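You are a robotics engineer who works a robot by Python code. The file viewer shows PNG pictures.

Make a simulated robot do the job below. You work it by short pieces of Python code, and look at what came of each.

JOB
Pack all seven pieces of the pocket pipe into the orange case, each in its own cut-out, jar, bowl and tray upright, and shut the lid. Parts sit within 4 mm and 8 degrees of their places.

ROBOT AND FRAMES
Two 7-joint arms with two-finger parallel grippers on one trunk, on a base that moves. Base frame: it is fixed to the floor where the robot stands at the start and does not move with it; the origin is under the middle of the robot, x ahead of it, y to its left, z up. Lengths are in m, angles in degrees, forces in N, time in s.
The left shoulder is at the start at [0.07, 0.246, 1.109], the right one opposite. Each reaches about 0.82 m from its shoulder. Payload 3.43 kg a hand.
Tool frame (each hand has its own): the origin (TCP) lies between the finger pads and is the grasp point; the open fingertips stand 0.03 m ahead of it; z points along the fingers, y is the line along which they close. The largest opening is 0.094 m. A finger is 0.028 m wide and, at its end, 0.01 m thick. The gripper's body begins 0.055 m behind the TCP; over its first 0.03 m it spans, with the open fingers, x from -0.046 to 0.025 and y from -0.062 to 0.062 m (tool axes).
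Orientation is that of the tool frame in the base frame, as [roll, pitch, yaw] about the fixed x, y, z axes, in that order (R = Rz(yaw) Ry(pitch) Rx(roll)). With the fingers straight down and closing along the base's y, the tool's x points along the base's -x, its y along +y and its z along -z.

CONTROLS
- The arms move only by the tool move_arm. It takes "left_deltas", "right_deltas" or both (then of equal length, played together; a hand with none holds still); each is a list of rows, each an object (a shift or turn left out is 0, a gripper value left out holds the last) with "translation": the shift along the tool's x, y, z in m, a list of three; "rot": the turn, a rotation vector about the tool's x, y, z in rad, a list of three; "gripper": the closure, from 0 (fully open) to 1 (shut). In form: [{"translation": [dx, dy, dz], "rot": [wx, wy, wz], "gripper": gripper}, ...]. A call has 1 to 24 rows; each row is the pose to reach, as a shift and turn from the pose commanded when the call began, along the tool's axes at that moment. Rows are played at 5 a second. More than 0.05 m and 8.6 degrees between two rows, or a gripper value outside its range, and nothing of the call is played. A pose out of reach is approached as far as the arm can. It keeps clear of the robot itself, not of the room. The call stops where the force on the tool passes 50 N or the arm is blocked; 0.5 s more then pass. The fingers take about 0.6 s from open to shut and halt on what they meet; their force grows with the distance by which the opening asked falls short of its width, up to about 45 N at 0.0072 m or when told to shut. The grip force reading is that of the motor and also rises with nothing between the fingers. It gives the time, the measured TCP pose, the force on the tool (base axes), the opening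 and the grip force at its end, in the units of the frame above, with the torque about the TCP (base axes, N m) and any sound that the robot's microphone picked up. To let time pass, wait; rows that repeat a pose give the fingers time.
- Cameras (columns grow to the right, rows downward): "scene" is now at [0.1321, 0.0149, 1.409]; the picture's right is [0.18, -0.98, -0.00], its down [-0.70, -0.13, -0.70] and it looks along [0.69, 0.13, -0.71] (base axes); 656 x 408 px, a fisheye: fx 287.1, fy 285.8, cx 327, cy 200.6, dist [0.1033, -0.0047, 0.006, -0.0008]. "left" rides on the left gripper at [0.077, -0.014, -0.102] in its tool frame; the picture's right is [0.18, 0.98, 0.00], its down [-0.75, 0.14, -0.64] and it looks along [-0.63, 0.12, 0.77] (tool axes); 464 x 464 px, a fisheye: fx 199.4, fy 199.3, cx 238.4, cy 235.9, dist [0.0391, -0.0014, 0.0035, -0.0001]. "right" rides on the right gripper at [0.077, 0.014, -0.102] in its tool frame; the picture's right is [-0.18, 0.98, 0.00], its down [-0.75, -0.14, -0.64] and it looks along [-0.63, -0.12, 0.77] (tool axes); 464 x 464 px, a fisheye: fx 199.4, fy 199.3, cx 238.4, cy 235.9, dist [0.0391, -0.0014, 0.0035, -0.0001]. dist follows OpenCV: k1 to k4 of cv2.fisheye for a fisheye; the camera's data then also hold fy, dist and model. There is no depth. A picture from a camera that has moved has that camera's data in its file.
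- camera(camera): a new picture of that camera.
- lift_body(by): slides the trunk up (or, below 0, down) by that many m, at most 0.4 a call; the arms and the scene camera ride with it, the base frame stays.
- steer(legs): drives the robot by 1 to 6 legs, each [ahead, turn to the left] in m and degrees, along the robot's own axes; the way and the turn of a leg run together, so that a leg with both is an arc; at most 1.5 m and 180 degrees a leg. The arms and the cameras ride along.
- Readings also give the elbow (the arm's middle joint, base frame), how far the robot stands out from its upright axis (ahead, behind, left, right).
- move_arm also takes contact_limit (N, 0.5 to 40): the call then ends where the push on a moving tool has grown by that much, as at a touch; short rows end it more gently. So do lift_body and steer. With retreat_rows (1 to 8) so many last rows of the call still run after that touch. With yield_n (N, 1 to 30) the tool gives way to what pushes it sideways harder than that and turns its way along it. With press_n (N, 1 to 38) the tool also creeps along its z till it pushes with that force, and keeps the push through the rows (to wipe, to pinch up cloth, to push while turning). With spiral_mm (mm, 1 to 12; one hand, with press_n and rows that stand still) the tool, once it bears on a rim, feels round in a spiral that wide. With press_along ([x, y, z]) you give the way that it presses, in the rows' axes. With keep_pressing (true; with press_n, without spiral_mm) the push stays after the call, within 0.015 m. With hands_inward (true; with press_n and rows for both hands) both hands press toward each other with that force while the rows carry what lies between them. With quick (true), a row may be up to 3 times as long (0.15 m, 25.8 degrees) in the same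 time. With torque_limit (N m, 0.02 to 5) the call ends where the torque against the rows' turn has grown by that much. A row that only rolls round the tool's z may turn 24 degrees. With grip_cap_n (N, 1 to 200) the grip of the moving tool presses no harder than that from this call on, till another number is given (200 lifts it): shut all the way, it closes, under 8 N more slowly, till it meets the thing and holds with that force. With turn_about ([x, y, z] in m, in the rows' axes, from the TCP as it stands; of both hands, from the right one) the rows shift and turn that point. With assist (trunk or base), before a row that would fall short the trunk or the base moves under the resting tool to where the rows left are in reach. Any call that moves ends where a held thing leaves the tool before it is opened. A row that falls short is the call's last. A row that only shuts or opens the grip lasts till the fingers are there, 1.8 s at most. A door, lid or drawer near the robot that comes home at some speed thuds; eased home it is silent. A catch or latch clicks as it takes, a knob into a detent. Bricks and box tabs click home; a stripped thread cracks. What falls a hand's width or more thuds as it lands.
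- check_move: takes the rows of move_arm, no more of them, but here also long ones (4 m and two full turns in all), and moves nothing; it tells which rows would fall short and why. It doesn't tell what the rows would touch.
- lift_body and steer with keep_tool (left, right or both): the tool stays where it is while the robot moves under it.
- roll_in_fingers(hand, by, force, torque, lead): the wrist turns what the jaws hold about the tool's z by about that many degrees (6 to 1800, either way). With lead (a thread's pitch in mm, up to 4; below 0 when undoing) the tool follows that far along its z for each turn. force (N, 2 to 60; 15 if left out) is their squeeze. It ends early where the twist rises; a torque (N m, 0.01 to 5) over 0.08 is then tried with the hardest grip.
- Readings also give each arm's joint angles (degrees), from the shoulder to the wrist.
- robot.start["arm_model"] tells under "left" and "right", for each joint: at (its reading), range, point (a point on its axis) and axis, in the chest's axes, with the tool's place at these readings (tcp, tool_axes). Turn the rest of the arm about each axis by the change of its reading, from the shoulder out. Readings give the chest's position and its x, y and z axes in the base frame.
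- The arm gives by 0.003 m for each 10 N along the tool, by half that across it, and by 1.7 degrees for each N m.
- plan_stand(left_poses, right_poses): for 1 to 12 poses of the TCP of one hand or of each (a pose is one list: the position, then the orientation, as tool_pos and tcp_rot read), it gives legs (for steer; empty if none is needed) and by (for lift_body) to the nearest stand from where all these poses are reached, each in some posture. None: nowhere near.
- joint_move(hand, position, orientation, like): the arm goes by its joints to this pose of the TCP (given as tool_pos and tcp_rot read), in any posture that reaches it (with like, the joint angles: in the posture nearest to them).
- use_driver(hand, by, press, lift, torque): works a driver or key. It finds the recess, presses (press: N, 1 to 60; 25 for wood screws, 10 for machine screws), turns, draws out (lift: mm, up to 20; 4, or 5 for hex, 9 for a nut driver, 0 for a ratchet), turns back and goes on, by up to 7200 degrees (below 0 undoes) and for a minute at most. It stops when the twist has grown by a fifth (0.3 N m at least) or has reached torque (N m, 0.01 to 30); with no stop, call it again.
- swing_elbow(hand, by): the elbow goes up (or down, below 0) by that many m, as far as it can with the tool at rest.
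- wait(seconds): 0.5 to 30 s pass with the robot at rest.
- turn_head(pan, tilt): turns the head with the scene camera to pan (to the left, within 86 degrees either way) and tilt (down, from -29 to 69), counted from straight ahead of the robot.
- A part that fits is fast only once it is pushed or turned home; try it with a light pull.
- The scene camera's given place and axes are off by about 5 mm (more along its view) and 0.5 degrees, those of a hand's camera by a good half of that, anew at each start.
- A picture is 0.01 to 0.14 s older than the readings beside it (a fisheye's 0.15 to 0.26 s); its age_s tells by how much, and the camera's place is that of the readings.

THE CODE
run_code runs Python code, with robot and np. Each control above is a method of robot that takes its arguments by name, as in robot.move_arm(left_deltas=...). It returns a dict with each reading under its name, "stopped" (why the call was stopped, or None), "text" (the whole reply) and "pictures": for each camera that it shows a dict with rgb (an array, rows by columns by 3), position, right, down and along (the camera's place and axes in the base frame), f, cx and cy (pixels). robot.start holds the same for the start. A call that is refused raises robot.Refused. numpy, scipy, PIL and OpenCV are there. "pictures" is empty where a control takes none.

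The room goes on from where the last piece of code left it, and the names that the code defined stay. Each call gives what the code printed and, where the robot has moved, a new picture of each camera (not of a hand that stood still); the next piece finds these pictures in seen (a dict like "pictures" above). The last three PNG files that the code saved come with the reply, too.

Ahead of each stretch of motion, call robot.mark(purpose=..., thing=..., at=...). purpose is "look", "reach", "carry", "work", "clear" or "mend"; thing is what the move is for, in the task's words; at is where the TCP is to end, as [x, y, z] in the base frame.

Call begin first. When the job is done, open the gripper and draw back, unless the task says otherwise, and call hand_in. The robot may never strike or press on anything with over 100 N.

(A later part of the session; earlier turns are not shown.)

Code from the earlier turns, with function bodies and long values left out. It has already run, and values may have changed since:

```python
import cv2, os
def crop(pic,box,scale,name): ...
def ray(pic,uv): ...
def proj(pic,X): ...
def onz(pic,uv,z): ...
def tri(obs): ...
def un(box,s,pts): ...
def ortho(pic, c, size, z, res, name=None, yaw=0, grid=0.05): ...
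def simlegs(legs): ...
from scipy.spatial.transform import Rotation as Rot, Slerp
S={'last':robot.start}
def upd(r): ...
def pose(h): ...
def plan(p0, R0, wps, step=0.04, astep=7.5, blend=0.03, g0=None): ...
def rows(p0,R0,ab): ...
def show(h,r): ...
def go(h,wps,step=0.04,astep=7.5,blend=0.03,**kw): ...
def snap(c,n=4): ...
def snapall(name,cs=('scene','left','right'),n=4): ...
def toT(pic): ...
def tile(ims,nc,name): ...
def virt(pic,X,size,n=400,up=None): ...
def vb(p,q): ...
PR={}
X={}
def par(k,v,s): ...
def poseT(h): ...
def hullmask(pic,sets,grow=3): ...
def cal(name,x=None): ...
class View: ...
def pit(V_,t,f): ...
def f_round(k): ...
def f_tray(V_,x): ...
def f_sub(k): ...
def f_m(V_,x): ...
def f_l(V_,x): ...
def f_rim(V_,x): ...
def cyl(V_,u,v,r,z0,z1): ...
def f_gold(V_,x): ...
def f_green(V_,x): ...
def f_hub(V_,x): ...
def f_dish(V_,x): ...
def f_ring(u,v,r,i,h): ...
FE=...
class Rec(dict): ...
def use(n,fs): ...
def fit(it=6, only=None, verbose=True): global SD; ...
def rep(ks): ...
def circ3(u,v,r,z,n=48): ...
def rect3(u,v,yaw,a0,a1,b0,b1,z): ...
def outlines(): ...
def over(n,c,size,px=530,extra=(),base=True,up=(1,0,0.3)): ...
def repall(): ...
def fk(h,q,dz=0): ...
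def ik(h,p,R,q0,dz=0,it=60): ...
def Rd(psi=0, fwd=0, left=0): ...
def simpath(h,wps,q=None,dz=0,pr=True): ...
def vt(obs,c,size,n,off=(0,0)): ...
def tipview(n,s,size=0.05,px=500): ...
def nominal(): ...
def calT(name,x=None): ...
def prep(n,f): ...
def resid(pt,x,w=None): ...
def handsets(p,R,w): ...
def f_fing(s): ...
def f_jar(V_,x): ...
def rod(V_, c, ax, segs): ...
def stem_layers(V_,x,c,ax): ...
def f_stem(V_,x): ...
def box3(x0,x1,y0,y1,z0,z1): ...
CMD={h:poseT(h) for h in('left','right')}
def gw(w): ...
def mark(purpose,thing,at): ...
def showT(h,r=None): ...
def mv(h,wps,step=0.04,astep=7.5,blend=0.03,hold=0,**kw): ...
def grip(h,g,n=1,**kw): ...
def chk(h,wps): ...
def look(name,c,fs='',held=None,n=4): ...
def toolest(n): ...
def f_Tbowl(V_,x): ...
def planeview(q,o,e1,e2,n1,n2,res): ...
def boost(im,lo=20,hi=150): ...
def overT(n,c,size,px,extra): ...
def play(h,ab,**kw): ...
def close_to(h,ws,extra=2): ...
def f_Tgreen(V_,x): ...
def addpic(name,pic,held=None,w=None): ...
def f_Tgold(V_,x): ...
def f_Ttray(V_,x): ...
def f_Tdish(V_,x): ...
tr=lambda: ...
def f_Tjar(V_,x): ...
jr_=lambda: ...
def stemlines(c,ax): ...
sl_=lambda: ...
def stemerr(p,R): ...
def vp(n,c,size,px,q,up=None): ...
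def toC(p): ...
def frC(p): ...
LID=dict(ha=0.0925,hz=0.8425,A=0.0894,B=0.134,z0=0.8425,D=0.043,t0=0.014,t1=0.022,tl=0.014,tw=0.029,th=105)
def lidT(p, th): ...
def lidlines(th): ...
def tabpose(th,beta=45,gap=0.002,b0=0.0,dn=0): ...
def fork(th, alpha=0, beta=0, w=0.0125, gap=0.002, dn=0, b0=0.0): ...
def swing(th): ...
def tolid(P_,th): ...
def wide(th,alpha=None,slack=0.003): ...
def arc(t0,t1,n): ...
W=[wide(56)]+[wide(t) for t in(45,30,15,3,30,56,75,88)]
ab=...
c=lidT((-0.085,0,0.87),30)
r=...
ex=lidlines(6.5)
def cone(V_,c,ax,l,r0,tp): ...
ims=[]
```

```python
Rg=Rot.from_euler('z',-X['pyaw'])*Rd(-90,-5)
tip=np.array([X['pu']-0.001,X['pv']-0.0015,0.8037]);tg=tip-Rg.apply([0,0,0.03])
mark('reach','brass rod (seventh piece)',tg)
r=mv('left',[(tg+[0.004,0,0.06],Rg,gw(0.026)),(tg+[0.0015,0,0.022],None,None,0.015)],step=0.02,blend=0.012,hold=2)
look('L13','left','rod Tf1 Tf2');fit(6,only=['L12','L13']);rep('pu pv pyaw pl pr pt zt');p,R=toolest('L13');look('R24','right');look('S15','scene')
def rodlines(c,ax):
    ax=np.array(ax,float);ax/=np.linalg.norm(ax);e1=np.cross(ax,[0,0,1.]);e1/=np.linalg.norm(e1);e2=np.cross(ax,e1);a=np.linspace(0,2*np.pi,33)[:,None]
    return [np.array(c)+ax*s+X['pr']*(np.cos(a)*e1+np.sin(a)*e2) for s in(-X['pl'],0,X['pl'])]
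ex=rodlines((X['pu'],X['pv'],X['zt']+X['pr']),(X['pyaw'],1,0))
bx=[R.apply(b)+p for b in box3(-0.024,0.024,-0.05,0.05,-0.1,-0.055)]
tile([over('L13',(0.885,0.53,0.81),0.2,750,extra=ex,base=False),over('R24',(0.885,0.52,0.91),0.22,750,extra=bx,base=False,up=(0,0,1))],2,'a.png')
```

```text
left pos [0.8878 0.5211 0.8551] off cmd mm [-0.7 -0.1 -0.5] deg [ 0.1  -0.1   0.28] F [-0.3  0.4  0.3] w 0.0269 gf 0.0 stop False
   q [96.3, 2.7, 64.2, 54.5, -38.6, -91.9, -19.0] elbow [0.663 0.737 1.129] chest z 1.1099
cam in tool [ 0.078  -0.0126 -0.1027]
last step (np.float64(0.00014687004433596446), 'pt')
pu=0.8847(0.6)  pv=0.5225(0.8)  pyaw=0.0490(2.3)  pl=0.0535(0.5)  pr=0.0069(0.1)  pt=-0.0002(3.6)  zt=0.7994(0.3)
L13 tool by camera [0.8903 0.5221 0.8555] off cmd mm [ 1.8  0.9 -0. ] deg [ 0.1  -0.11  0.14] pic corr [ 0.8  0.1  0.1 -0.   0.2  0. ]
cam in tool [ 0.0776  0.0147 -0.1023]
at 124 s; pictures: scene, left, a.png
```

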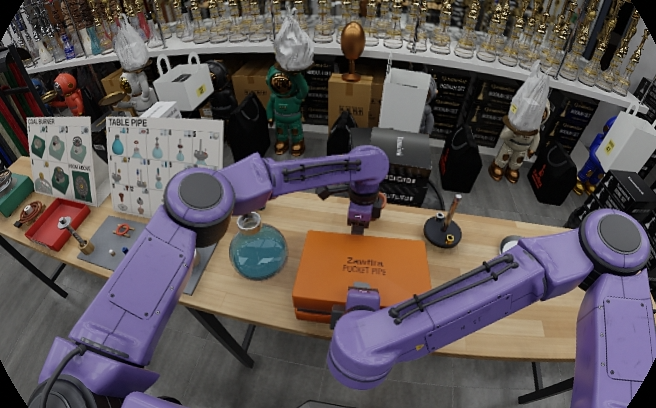

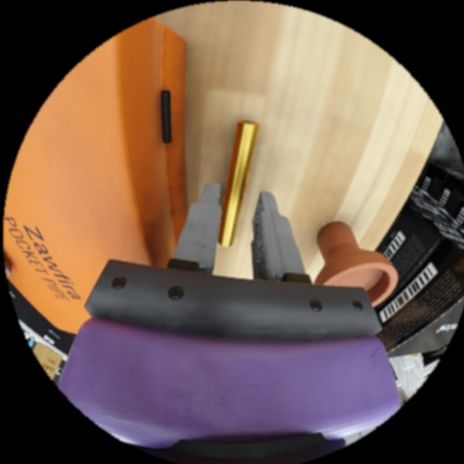

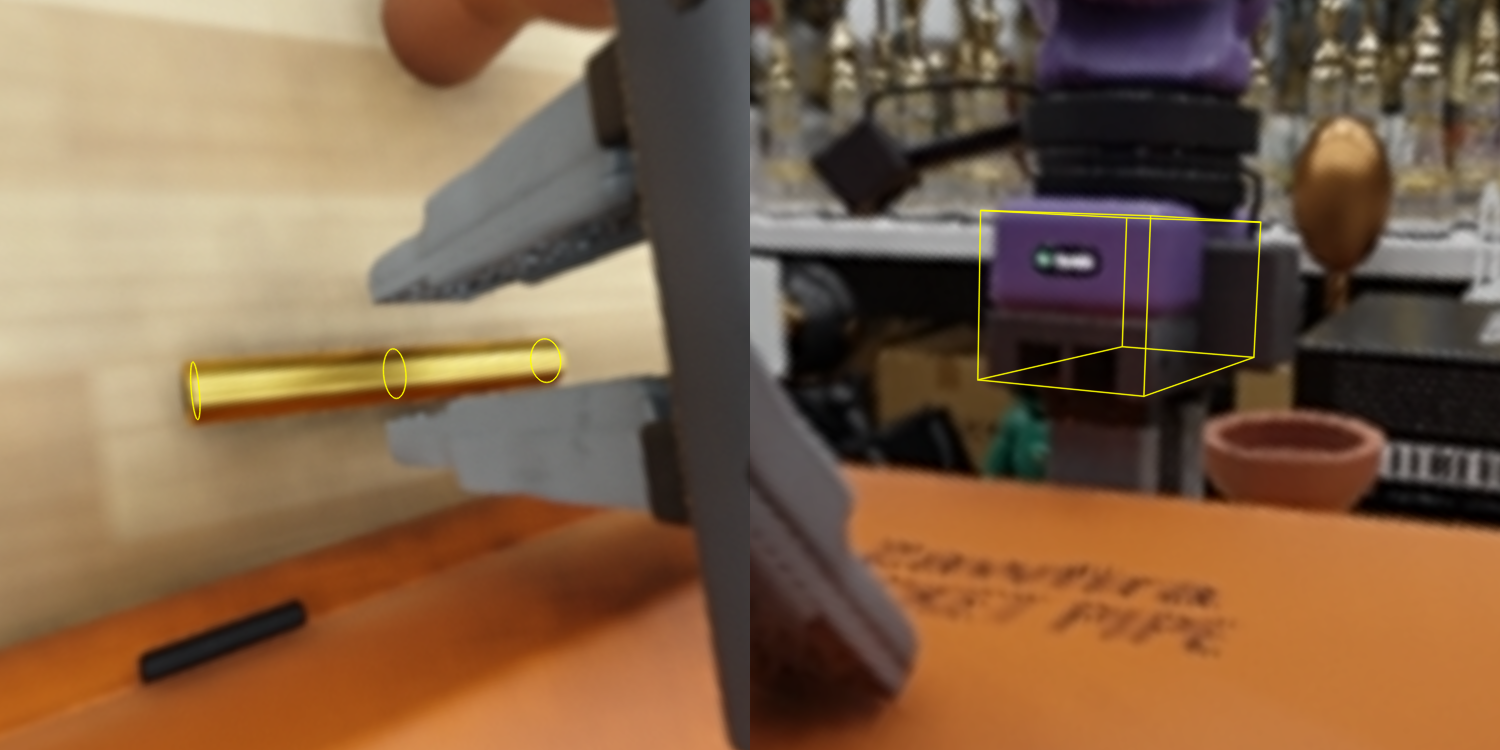

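```python
tip=np.array([X['pu']-0.0018,X['pv']-0.0009,0.8037]);tg=tip-Rg.apply([0,0,0.03])
r=mv('left',[(tg,Rg)],step=0.005,contact_limit=4)
if not r['stopped']:
    r=play('left',[(tg,Rg,gw(w)) for w in(0.02,0.016,0.013,0.0105,0.0105,0.0105)])
look('L14','left');p,R=toolest('L14')
par('qx',0,0.002);par('qy',0,0.001);par('qz',0.026,0.001);par('qyaw',0,0.01);par('qp',0,0.004)
X['pl']=0.0545;PR['pl']=(0.0545,0.0004);X['pt']=0;PR['pt']=(0,0.001)
FE['Trod']=lambda V_,x:cone(V_,(x['qx'],x['qy'],x['qz']),(1,x['qyaw'],x['qp']),x['pl'],x['pr'],x['pt'])
use('L14','Trod');fit(6,only=['L12','L13','L14']);rep('qx qy qz qyaw qp pl pr')
rl_=lambda:rodlines((X['qx'],X['qy'],X['qz']),(1,X['qyaw'],X['qp']))
tile([overT('L14',(0.01,0,0.025),0.14,900,rl_())],1,'a.png')
```

```text
left pos [0.8864 0.5225 0.8337] off cmd mm [0.9 1.  0.1] deg [-0.   -0.1   0.28] F [0.4 0.9 0.3] w 0.0269 gf 0.1 stop False
   q [94.7, 2.6, 63.0, 54.8, -40.2, -89.1, -19.9] elbow [0.665 0.738 1.122] chest z 1.1099
left pos [0.8872 0.524  0.8334] off cmd mm [ 1.7  2.5 -0.2] deg [-0.   -0.1   0.28] F [-0.4 -0.1 -0.8] w 0.0146 gf 25.0 stop False
   q [94.6, 2.6, 62.9, 54.8, -40.3, -89.0, -20.1] elbow [0.665 0.738 1.121] chest z 1.1099
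cam in tool [ 0.0764 -0.0137 -0.1017]
L14 tool by camera [0.8879 0.5235 0.833 ] off cmd mm [ 2.4  2.  -0.6] deg [ 0.07 -0.28  0.17] pic corr [0. 0. 0. 0. 0. 0.]
last step (np.float64(0.000297209390096123), 'qyaw')
qx=-0.0011(1.1)  qy=0.0004(0.3)  qz=0.0260(1.0)  qyaw=0.0051(6.6)  qp=-0.0002(4.0)  pl=0.0543(0.3)  pr=0.0069(0.1)
at 127 s; pictures: scene, left, a.png
```

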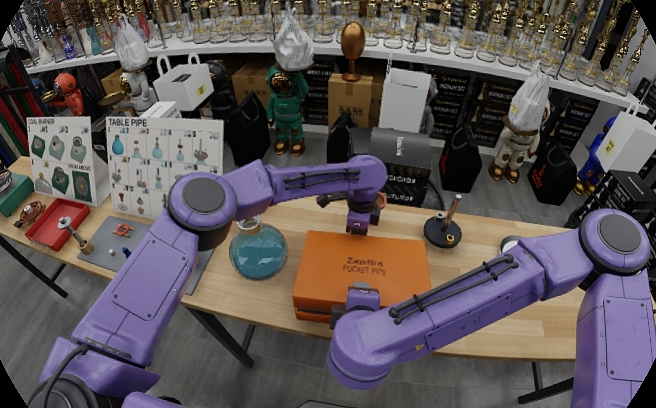

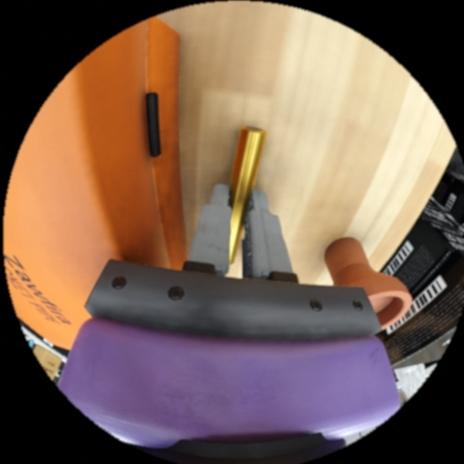

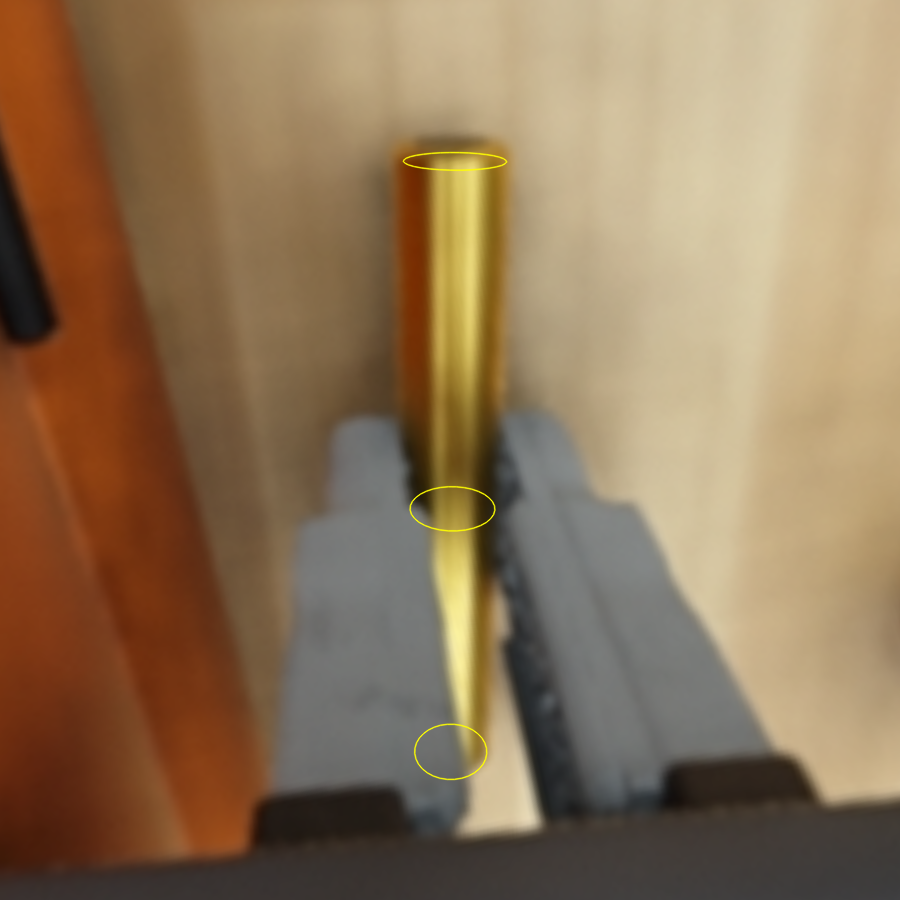

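```python
h=np.array([X['mu'],X['mv']])
wait_p=(0.715,0.715,1.02)
mark('carry','brass rod (seventh piece)',wait_p)
psi=-90+np.degrees(X['yaw'])
r=mv('left',[(tg+[0.004,0,0.045],None,None,0.02),((0.885,0.53,0.965),),((0.79,0.63,1.02),Rd(psi)),(wait_p,)],blend=0.025)
mark('work','lid',wide(88)[0])
r=play('right',arc(6,28,8)+[wide(28)]*2);print(r['right_mean force'])
look('R25','right');look('S16','scene')
ex=lidlines(28);c=lidT((-0.085,0,0.87),28)
tile([over('R25',c,0.25,750,extra=ex,up=(0,0,1)),over('S16',(0.78,0.55,0.88),0.45,750,extra=ex,up=(0,0,1))],2,'a.png')
```

```text
left pos [0.7139 0.7158 1.0216] off cmd mm [-1.1  0.8  1.6] deg [ 0.12 -0.29  0.29] F [-0.2  0.2 -0.5] w 0.0146 gf 24.9 stop False
   q [135.5, 57.1, 58.6, 122.0, -34.0, -103.0, 2.4] elbow [0.508 0.979 1.226] chest z 1.1091
right pos [0.6916 0.4991 0.9748] off cmd mm [-0.4 -2.2  1. ] deg [-0.09 -0.11  0.19] F [-0.   0.9  0. ] w 0.0433 gf 4.5 stop False
   q [97.8, 25.1, 89.9, 129.1, 29.8, 115.1, 152.5] elbow [0.649 0.166 1.145] chest z 1.1094
[-0.62, 0.38, -0.13]
cam in tool [ 0.077   0.0159 -0.1007]
at 132 s; pictures: scene, right, left, a.png
```

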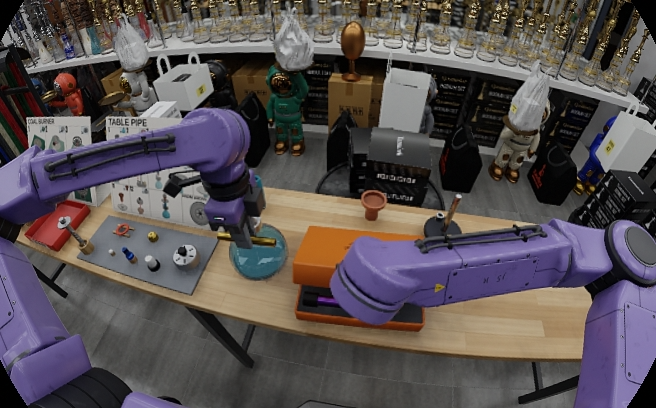

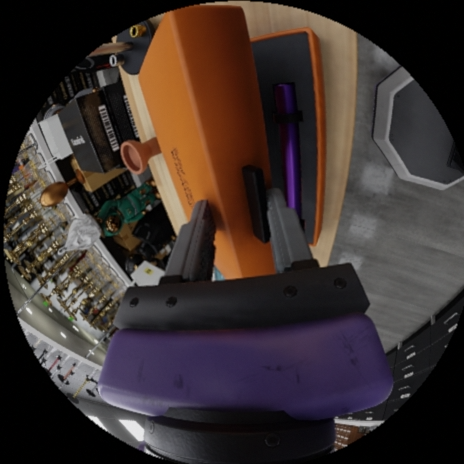

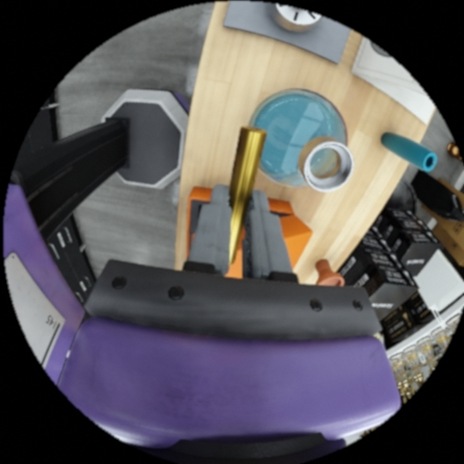

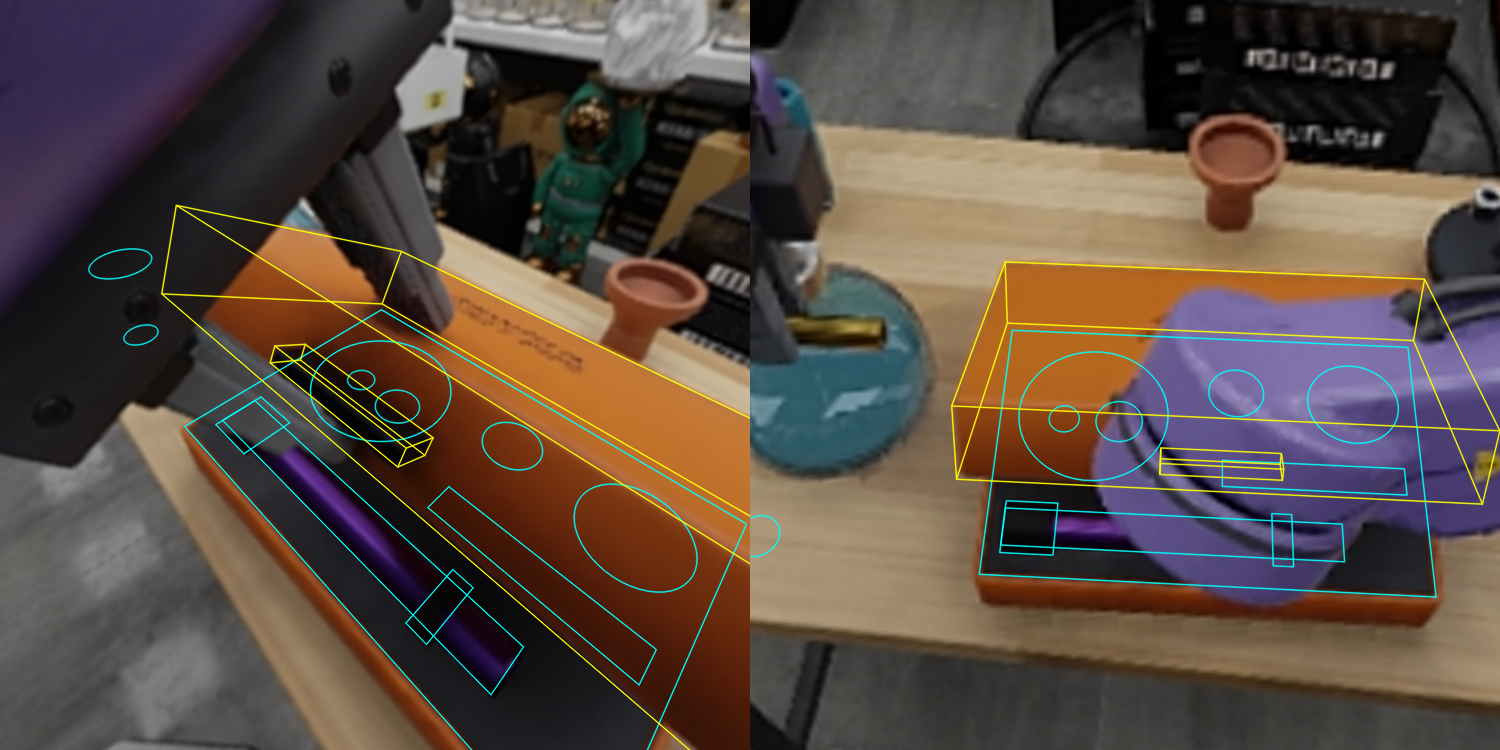

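```python
def arc(t0,t1,n,slack=0.005):
    w=np.ones(n);w[0]=w[-1]=0.35;w[1]=w[-2]=0.75
    return [wide(t0+(t1-t0)*s,None,slack) for s in np.cumsum(w)/w.sum()]
ab=arc(28,88,17);r=play('right',ab+ab[-1:])
look('S17','scene');look('R26','right')
ex=lidlines(88)
tile([over('S17',(0.78,0.5,0.88),0.4,750,extra=ex,up=(0,0,1)),over('R26',lidT((-0.085,0,0.87),88),0.12,750,extra=ex,base=False,up=(0,0,1))],2,'a.png')
W=[((0.72,0.56,0.96),Rd(psi)),((*h,0.92),Rd(psi)),((*h,0.869),Rd(psi))]
simpath('left',W);chk('left',W);print(fk('right',S['last']['right_joint angles'])[2])
```

```text
right pos [0.8777 0.5094 1.0506] off cmd mm [-0.4 -1.3  0.5] deg [0.19 0.11 0.39] F [-0.7 -0.1 -0.1] w 0.0354 gf 0.1 stop False
   q [106.1, -6.3, 80.4, 33.5, 64.3, 138.7, 75.8] elbow [0.646 0.321 1.183] chest z 1.1094
cam in tool [ 0.0763  0.0165 -0.1014]
[0.72 0.56 0.96] [122.  28.  65. 113. -41. -85.  12.] err 0.000 elbow [0.61 0.86 1.24] wrist [0.72 0.56 1.15]
[0.745 0.431 0.92 ] [113.   2.  67.  88. -41. -83.  14.] err 0.000 elbow [0.65 0.74 1.21] wrist [0.74 0.43 1.11]
[0.745 0.431 0.869] [108.   1.  64.  88. -47. -78.  13.] err 0.000 elbow [0.65 0.73 1.18] wrist [0.74 0.43 1.06]
every row is in reach
[[0.3762 0.3272 1.1095]
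 [0.3767 0.258  1.1095]
 [0.4596 0.268  1.1334]
 [0.6511 0.3206 1.1836]
 [0.7497 0.3664 1.2061]
 [0.9226 0.5114 1.2345]
 [0.9092 0.5108 1.1812]]
at 136 s; pictures: scene, right, a.png
```

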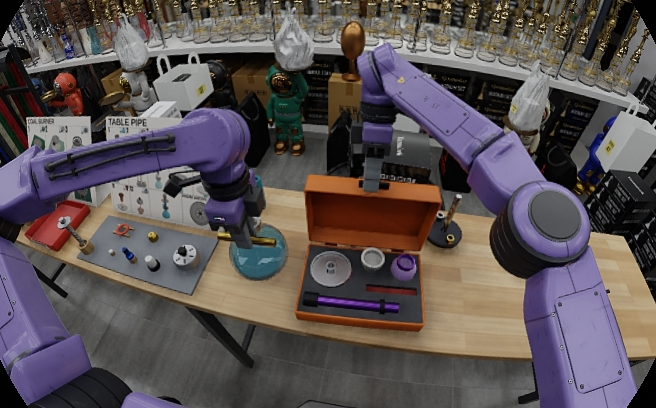

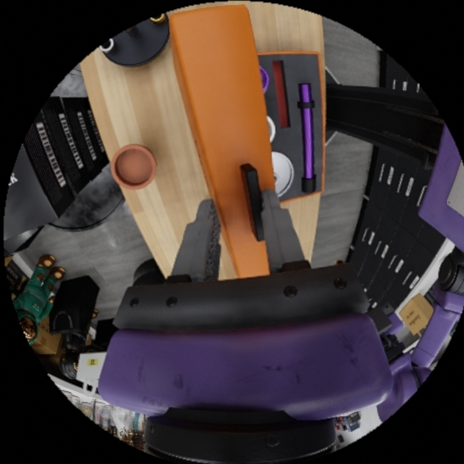

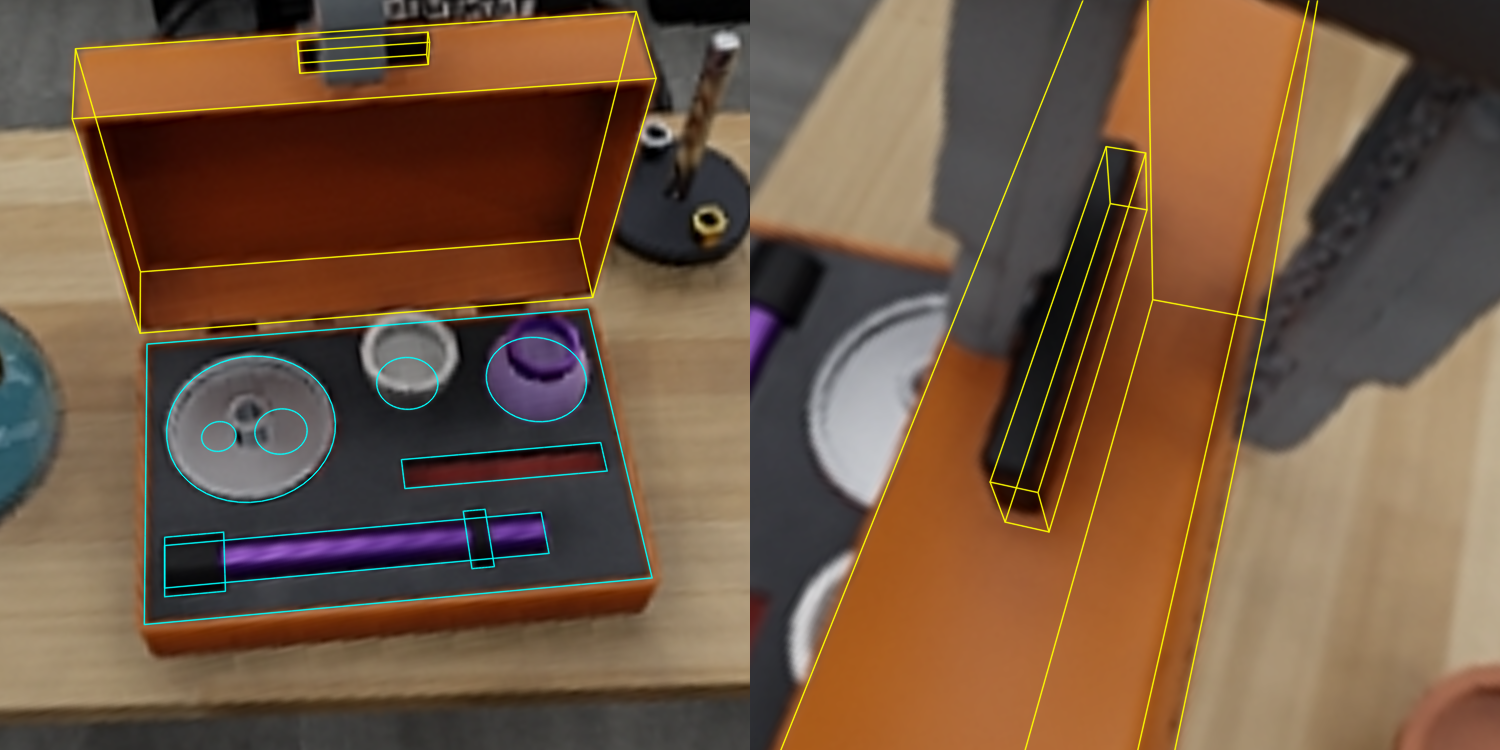

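```python
h=np.array([X['mu']-0.001,X['mv']-0.001])
mark('carry','brass rod (seventh piece)',(*h,0.869))
r=mv('left',[((0.715,0.63,0.975),),((0.727,0.56,0.905),),((0.735,0.50,0.898),None,None,0.03),((h[0]-0.001,h[1]+0.002,0.893),None,None,0.025),((*h,0.878),None,None,0.008)],step=0.035,blend=0.018,hold=2)
held=[np.concatenate([circ3(0,0,0.009,0,10)[:,[2,0,1]]+[s,0,0.026] for s in(-0.056,0.058)])]
look('L15','left','rim bowl3',held=held);look('S18','scene');look('R27','right');fit(5,only=['L15']);p,R=toolest('L15')
X['pr']=0.0075
rl_=lambda:rodlines((0.0007,0,0.026),(1,0,0))
def roderr(p,R):
    ax=np.array([-np.sin(X['yaw']),np.cos(X['yaw']),0])
    for s in(-0.054,0,0.054):print(s,(R.apply(np.array([0.0007+s,0,0.026]))+p-(np.array([X['mu'],X['mv'],X['ztop']])+s*ax))*1000)
roderr(p,R)
tile([over(n,(*h,0.845),0.15,750,extra=[R.apply(c)+p for c in rl_()]) for n in('L15','S18')],2,'a.png')
tile([overT('L15',(0.01,0,0.025),0.14,900,rl_())],1,'b.png')
```

```text
left pos [0.7456 0.4301 0.8784] off cmd mm [1.6 0.1 0.4] deg [ 0.11 -0.19  0.29] F [-0.2  0.6  0. ] w 0.0146 gf 25.3 stop False
   q [107.4, 1.3, 65.4, 87.9, -47.6, -80.2, 14.7] elbow [0.656 0.733 1.184] chest z 1.1095
cam in tool [ 0.077  -0.0138 -0.1003]
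cam in tool [ 0.0763  0.0166 -0.1015]
last step (np.float64(0.00011744058337773815), 'L15_1')
L15 tool by camera [0.7451 0.4302 0.8758] off cmd mm [ 1.1  0.2 -2.2] deg [ 0.08 -0.19  0.29] pic corr [-0.9 -0.9  0.5  0.2 -0.2 -0.2]
-0.054 [ 0.4139 -0.0234 11.4474]
0 [ 0.1368 -0.0382 11.5156]
0.054 [-0.1402 -0.0531 11.5837]
at 139 s; pictures: scene, left, a.png, b.png
```

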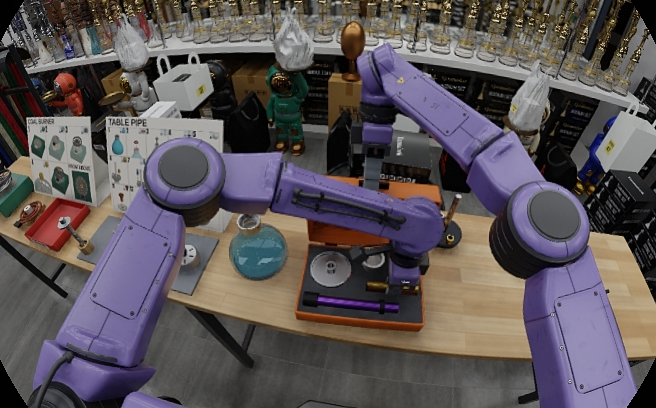

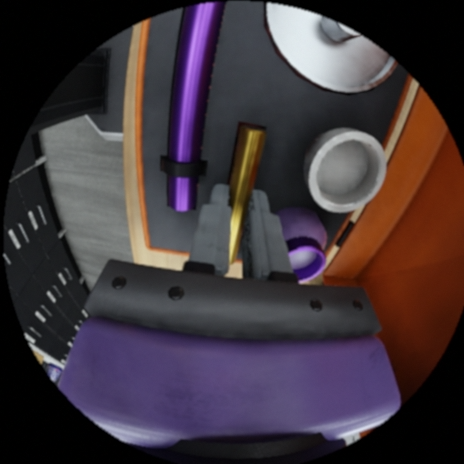

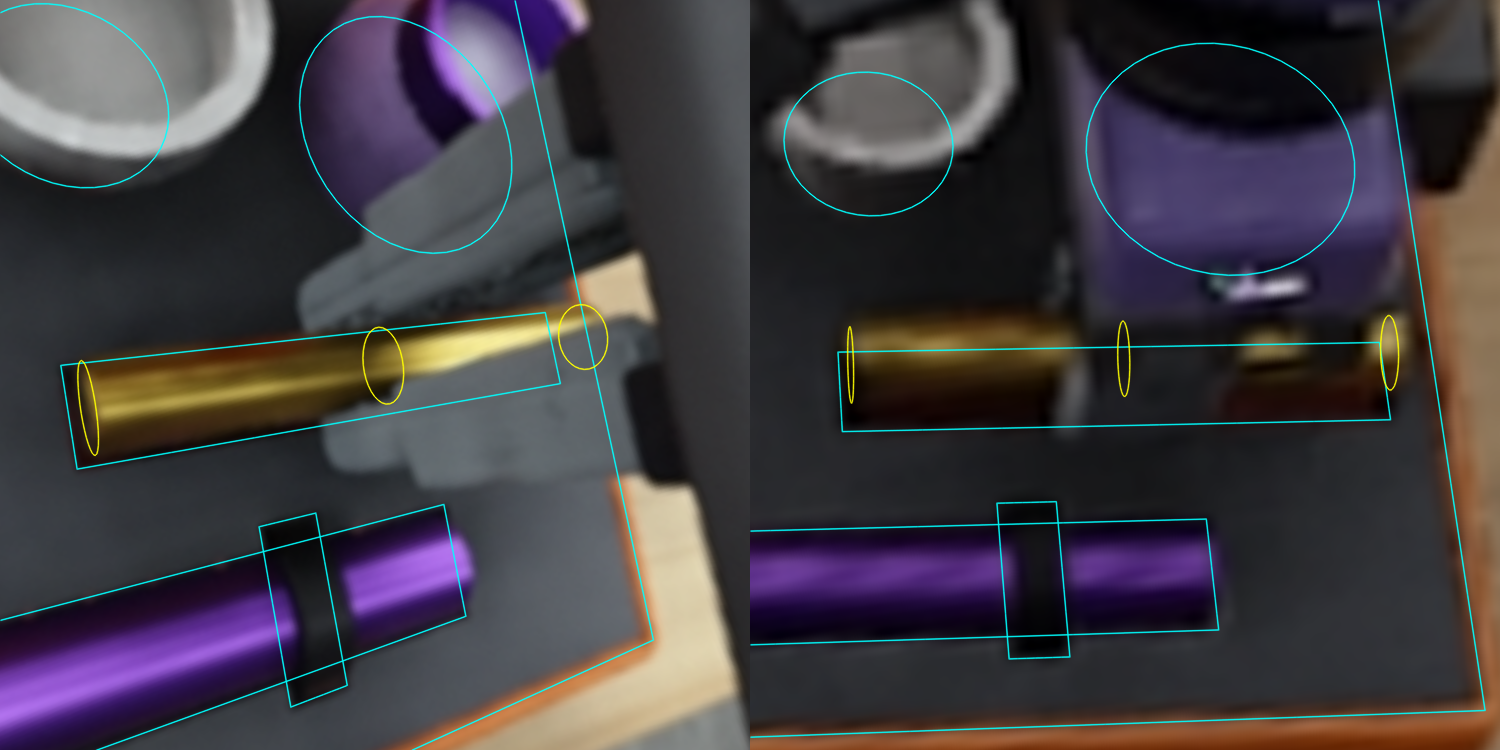

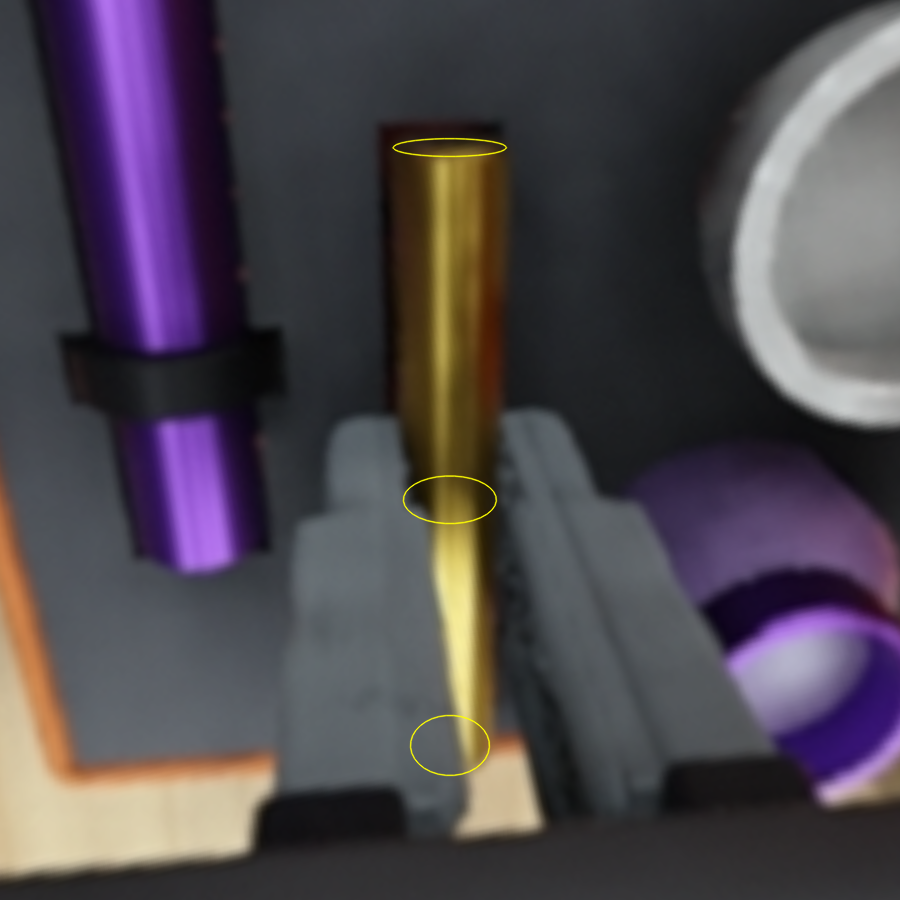

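```python
c=CMD['left'][0]+[-0.0003,0.0002,0]
r=mv('left',[((c[0],c[1],0.8694),Rd(psi-0.25))],step=0.0025,blend=0.001,contact_limit=3,hold=1)
look('L16','left','rim bowl3',held=held);look('S19','scene');fit(4,only=['L16']);p,R=toolest('L16');X['pr']=0.0075;roderr(p,R)
tile([overT('L16',(0.01,0,0.025),0.14,750,rl_()),over('S19',(*h,0.845),0.15,750)],2,'a.png')
```

```text
left pos [0.7446 0.43   0.8694] off cmd mm [ 1.  -0.2  0. ] deg [ 0.1  -0.1  -0.06] F [0.6 0.2 0.4] w 0.0146 gf 25.4 stop True
   q [106.7, 0.9, 64.9, 87.6, -48.3, -79.4, 13.9] elbow [0.656 0.727 1.182] chest z 1.1095
   >> stopped in row 6 (left hand): the force on the tool changed by as much as was asked; the commanded pose now lies on the row's line, as far along as the tool got
cam in tool [ 0.077  -0.013  -0.1021]
last step (np.float64(0.0002476262206031596), 'L16_1')
L16 tool by camera [0.7451 0.4301 0.8687] off cmd mm [ 1.5 -0.1 -0.7] deg [ 0.13 -0.19 -0.07] pic corr [-1.  -0.7  0.4  0.2 -0.1 -0.1]
-0.054 [-0.1437 -0.1278  4.2279]
0 [ 0.158  -0.1134  4.3438]
0.054 [ 0.4596 -0.099   4.4596]
at 141 s; pictures: scene, left, a.png
```

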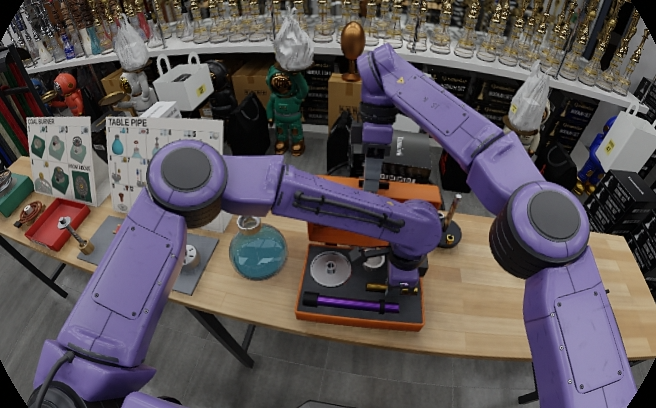

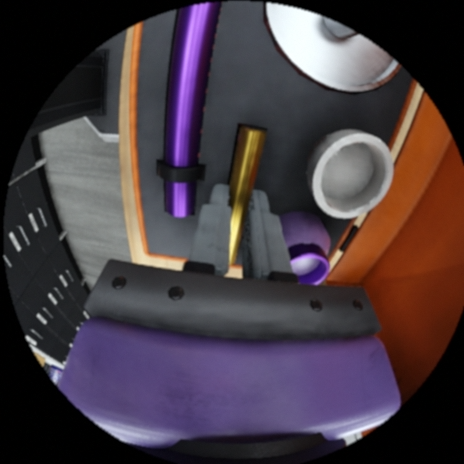

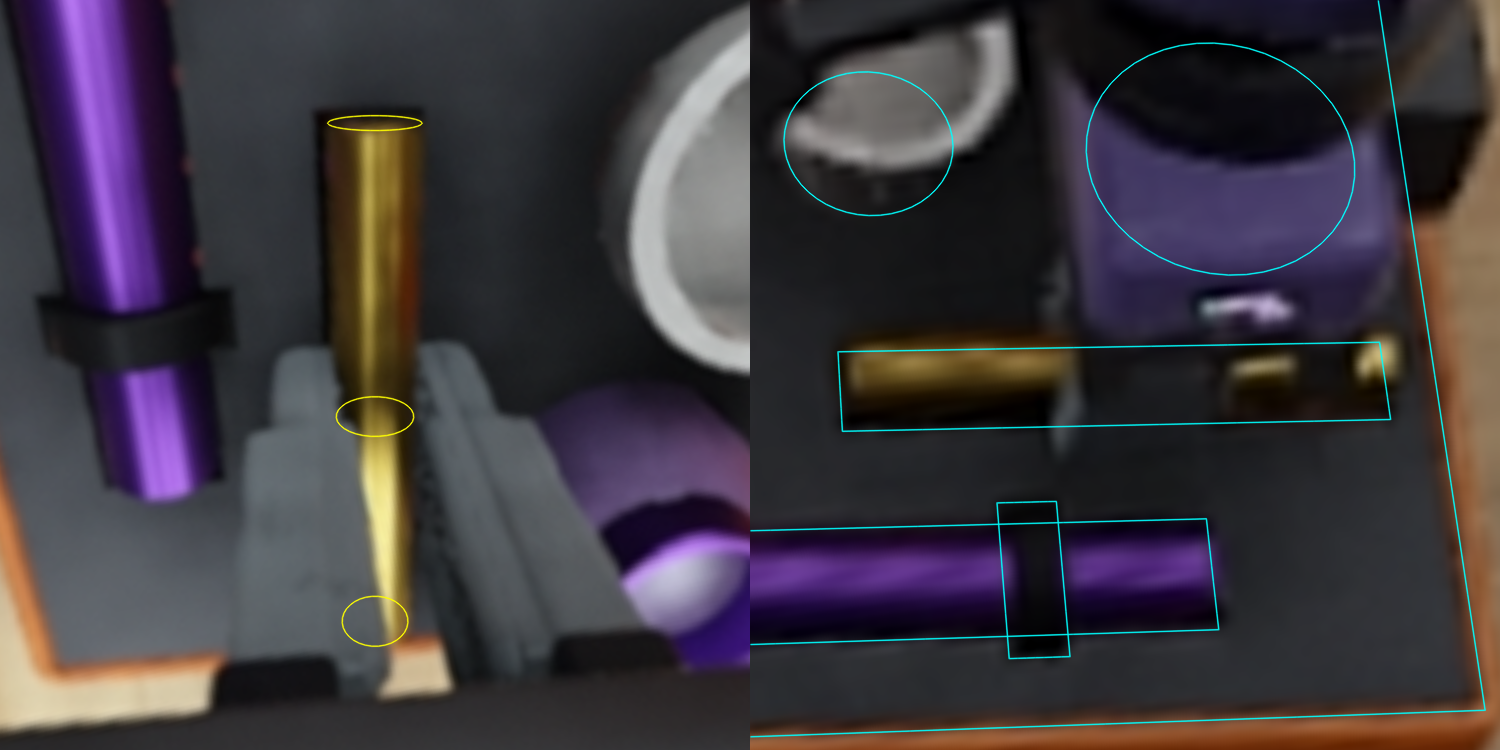

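```python
p0,R0=CMD['left'];park=(0.65,0.78,1.0);mark('clear','brass rod (seventh piece)',park)
r=play('left',[(p0,R0,gw(w)) for w in(0.016,0.02,0.02,0.02)]+plan(p0,R0,[((p0[0]-0.002,p0[1],0.897),None,None,0.018)],g0=gw(0.02)))
look('L17','left','rim bowl3')
r=mv('left',[((0.725,0.55,0.905),),((0.685,0.65,0.98),),(park,)],blend=0.02)
look('S20','scene','rim bowl3',n=8);look('R28','right',n=8);fit(5,only=['L17','S20'])
X['pr']=0.0075
ex=rodlines((X['mu'],X['mv'],X['mz']+0.0075),(-X['yaw'],1,0))+stemlines((X['lu'],X['lv'],0.835),(X['yaw'],-1,0))+[circ3(X['wu'],X['wv'],X['orr'],X['wz']+X['oh']),circ3(X['ju'],X['jv'],X['ar'],X['jz']+0.0645),circ3(X['tu'],X['tv'],X['yr'],X['tz']+X['yh']),circ3(X['tu'],X['tv'],X['yhr'],X['tz']+X['yhh'])]
tile([over('S20',(0.76,0.497,0.84),0.29,750,extra=ex,base=False),over('S20',(0.76,0.497,0.84),0.29,750,base=False)],2,'a.png')
tile([over('L17',(0.755,0.45,0.84),0.17,750,extra=ex,base=False),over('R28',(0.735,0.44,0.84),0.17,750,extra=ex,base=False)],2,'b.png')
```

```text
left pos [0.7438 0.4309 0.8985] off cmd mm [2.2 0.7 1.5] deg [ 0.11 -0.2  -0.06] F [-0.6 -0.8  0.4] w 0.0196 gf 0.1 stop False
   q [110.1, 1.6, 66.2, 88.6, -44.7, -81.5, 14.2] elbow [0.654 0.733 1.195] chest z 1.1095
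cam in tool [ 0.0759 -0.0137 -0.1   ]
left pos [0.6502 0.7783 1.0013] off cmd mm [ 0.2 -1.7  1.3] deg [-0.09 -0.2  -0.16] F [-0.1  0.7  0.4] w 0.0196 gf 0.1 stop False
   q [143.5, 80.2, 52.0, 136.7, -35.4, -115.5, 5.0] elbow [0.431 1.033 1.158] chest z 1.1095
cam in tool [ 0.0775  0.0156 -0.1018]
last step (np.float64(0.00021982549409902208), 'L17_1')
at 146 s; pictures: scene, left, a.png, b.png
```

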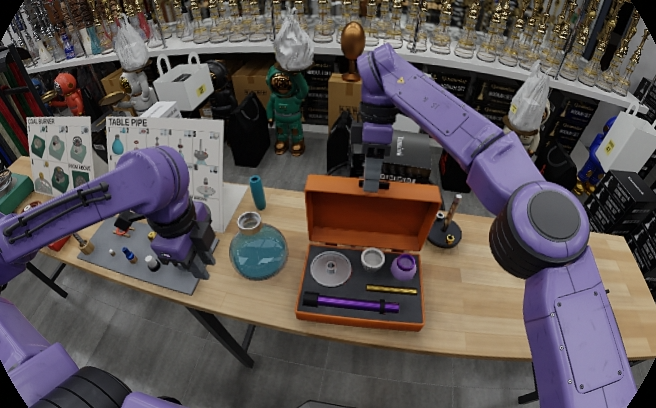

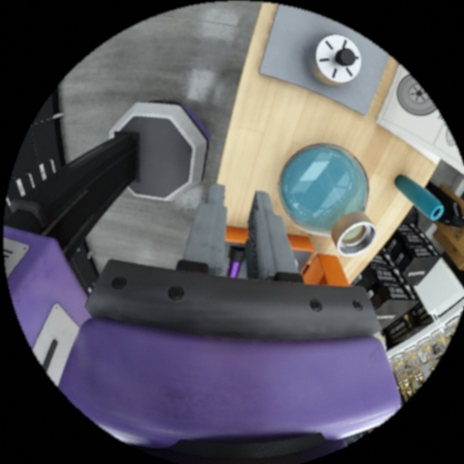

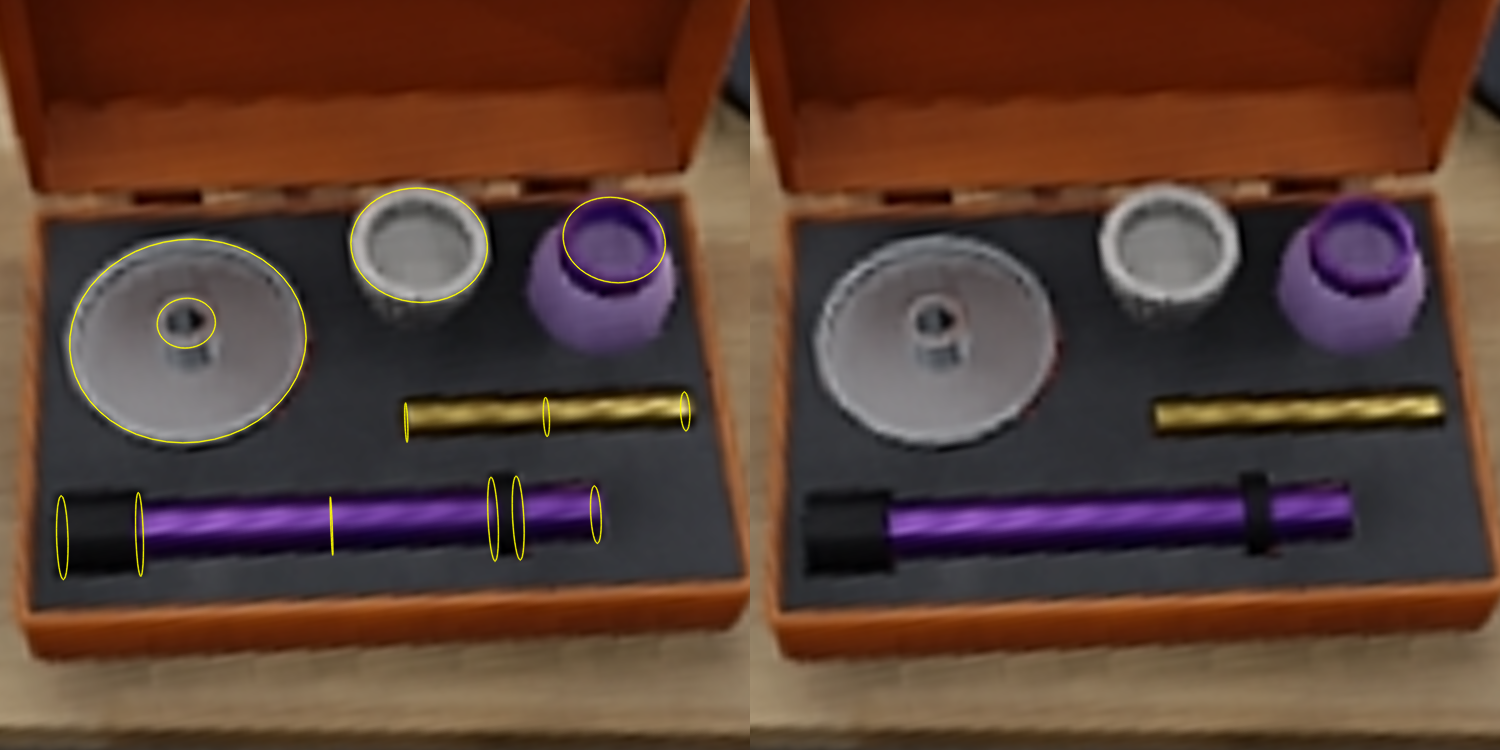

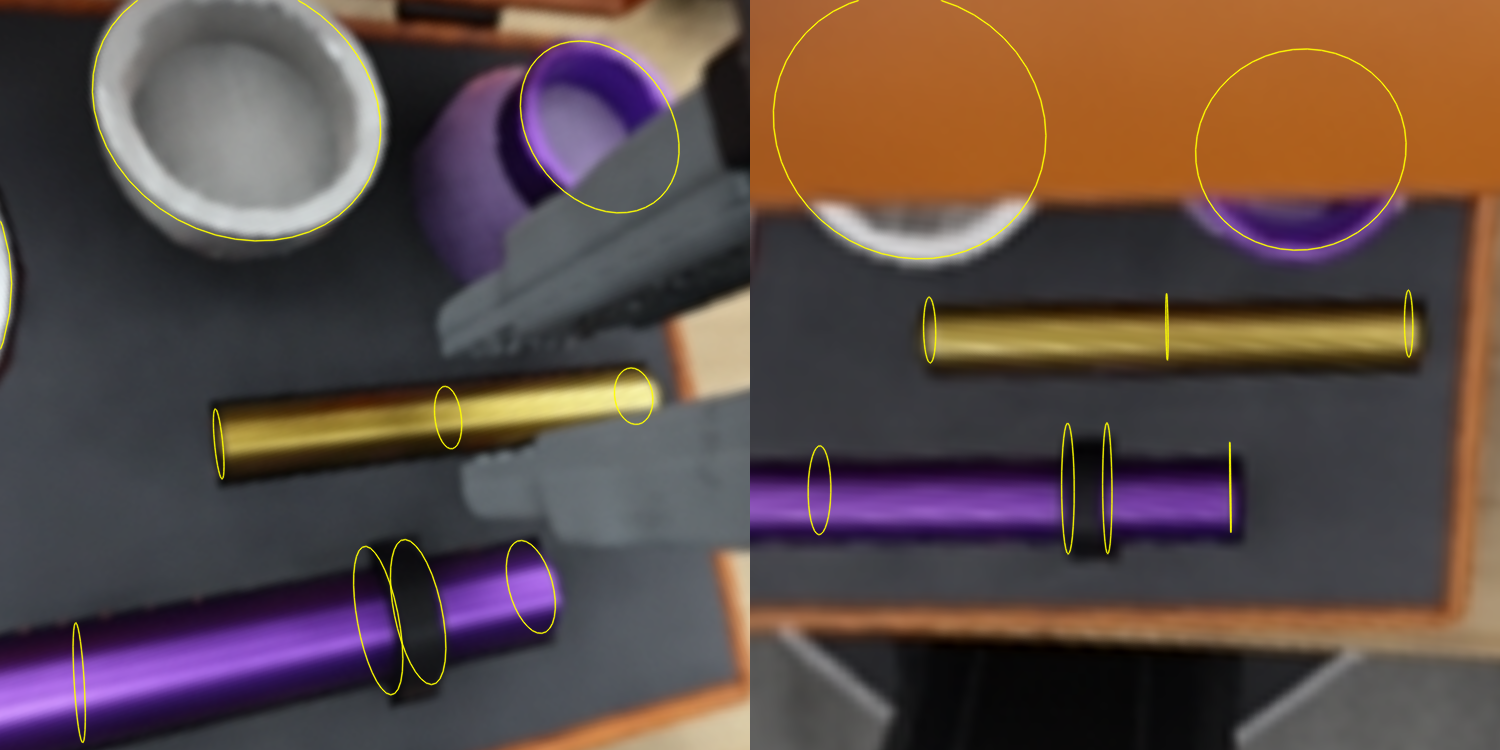

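```python
mark('work','lid',wide(0,None,0.005)[0]-[0,0,0.003])
r=play('right',arc(88,3.5,23))
if not r['stopped']:
    e=wide(0,None,0.005)
    ab=[wide(t,None,0.005) for t in(2.4,1.2,0)]+[(e[0]-[0,0,d],e[1],e[2]) for d in(0.002,0.004,0.006,0.008)]
    r=play('right',ab,contact_limit=8)
look('R29','right');look('S21','scene');look('L18','left');toolest('R29')
ex=lidlines(0)
tile([over('R29',frC((-0.09,-0.06,0.845)),0.2,750,base=False,up=(0,0,1)),over('S21',(0.74,0.5,0.85),0.34,750,extra=ex,base=False,up=(0,0,1))],2,'a.png')
p,R=poseT('right');print('upper tip',R.apply([0,-S['last']['right_width']/2,0.03])+p)
```

```text
right pos [0.6655 0.4983 0.9015] off cmd mm [-1.4 -1.7  0. ] deg [0.29 0.22 0.39] F [-1.8 -0.2 -0.8] w 0.061 gf 1.5 stop False
   q [86.2, 22.1, 78.7, 135.6, -1.5, 122.4, 158.6] elbow [0.657 0.178 1.089] chest z 1.1135
right pos [0.6661 0.4979 0.888 ] off cmd mm [-0.4 -2.   3.3] deg [ 0.33 -0.48  0.18] F [ 0.1 -0.4  1.7] w 0.0671 gf 0.8 stop True
   q [81.3, 22.3, 78.5, 135.5, -10.5, 126.0, 155.2] elbow [0.652 0.174 1.063] chest z 1.1114
   >> heard: thud
   >> stopped in row 7 (right hand): the force on the tool changed by as much as was asked; the commanded pose now lies on the row's line, as far along as the tool got
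cam in tool [ 0.076   0.0151 -0.1024]
cam in tool [ 0.0785 -0.0138 -0.1015]
R29 tool by camera [0.6652 0.4988 0.8879] off cmd mm [-1.2 -1.1  3.2] deg [ 0.33 -0.57  0.2 ] pic corr [0. 0. 0. 0. 0. 0.]
upper tip [0.711  0.5003 0.8885]
at 153 s; pictures: scene, right, a.png
```

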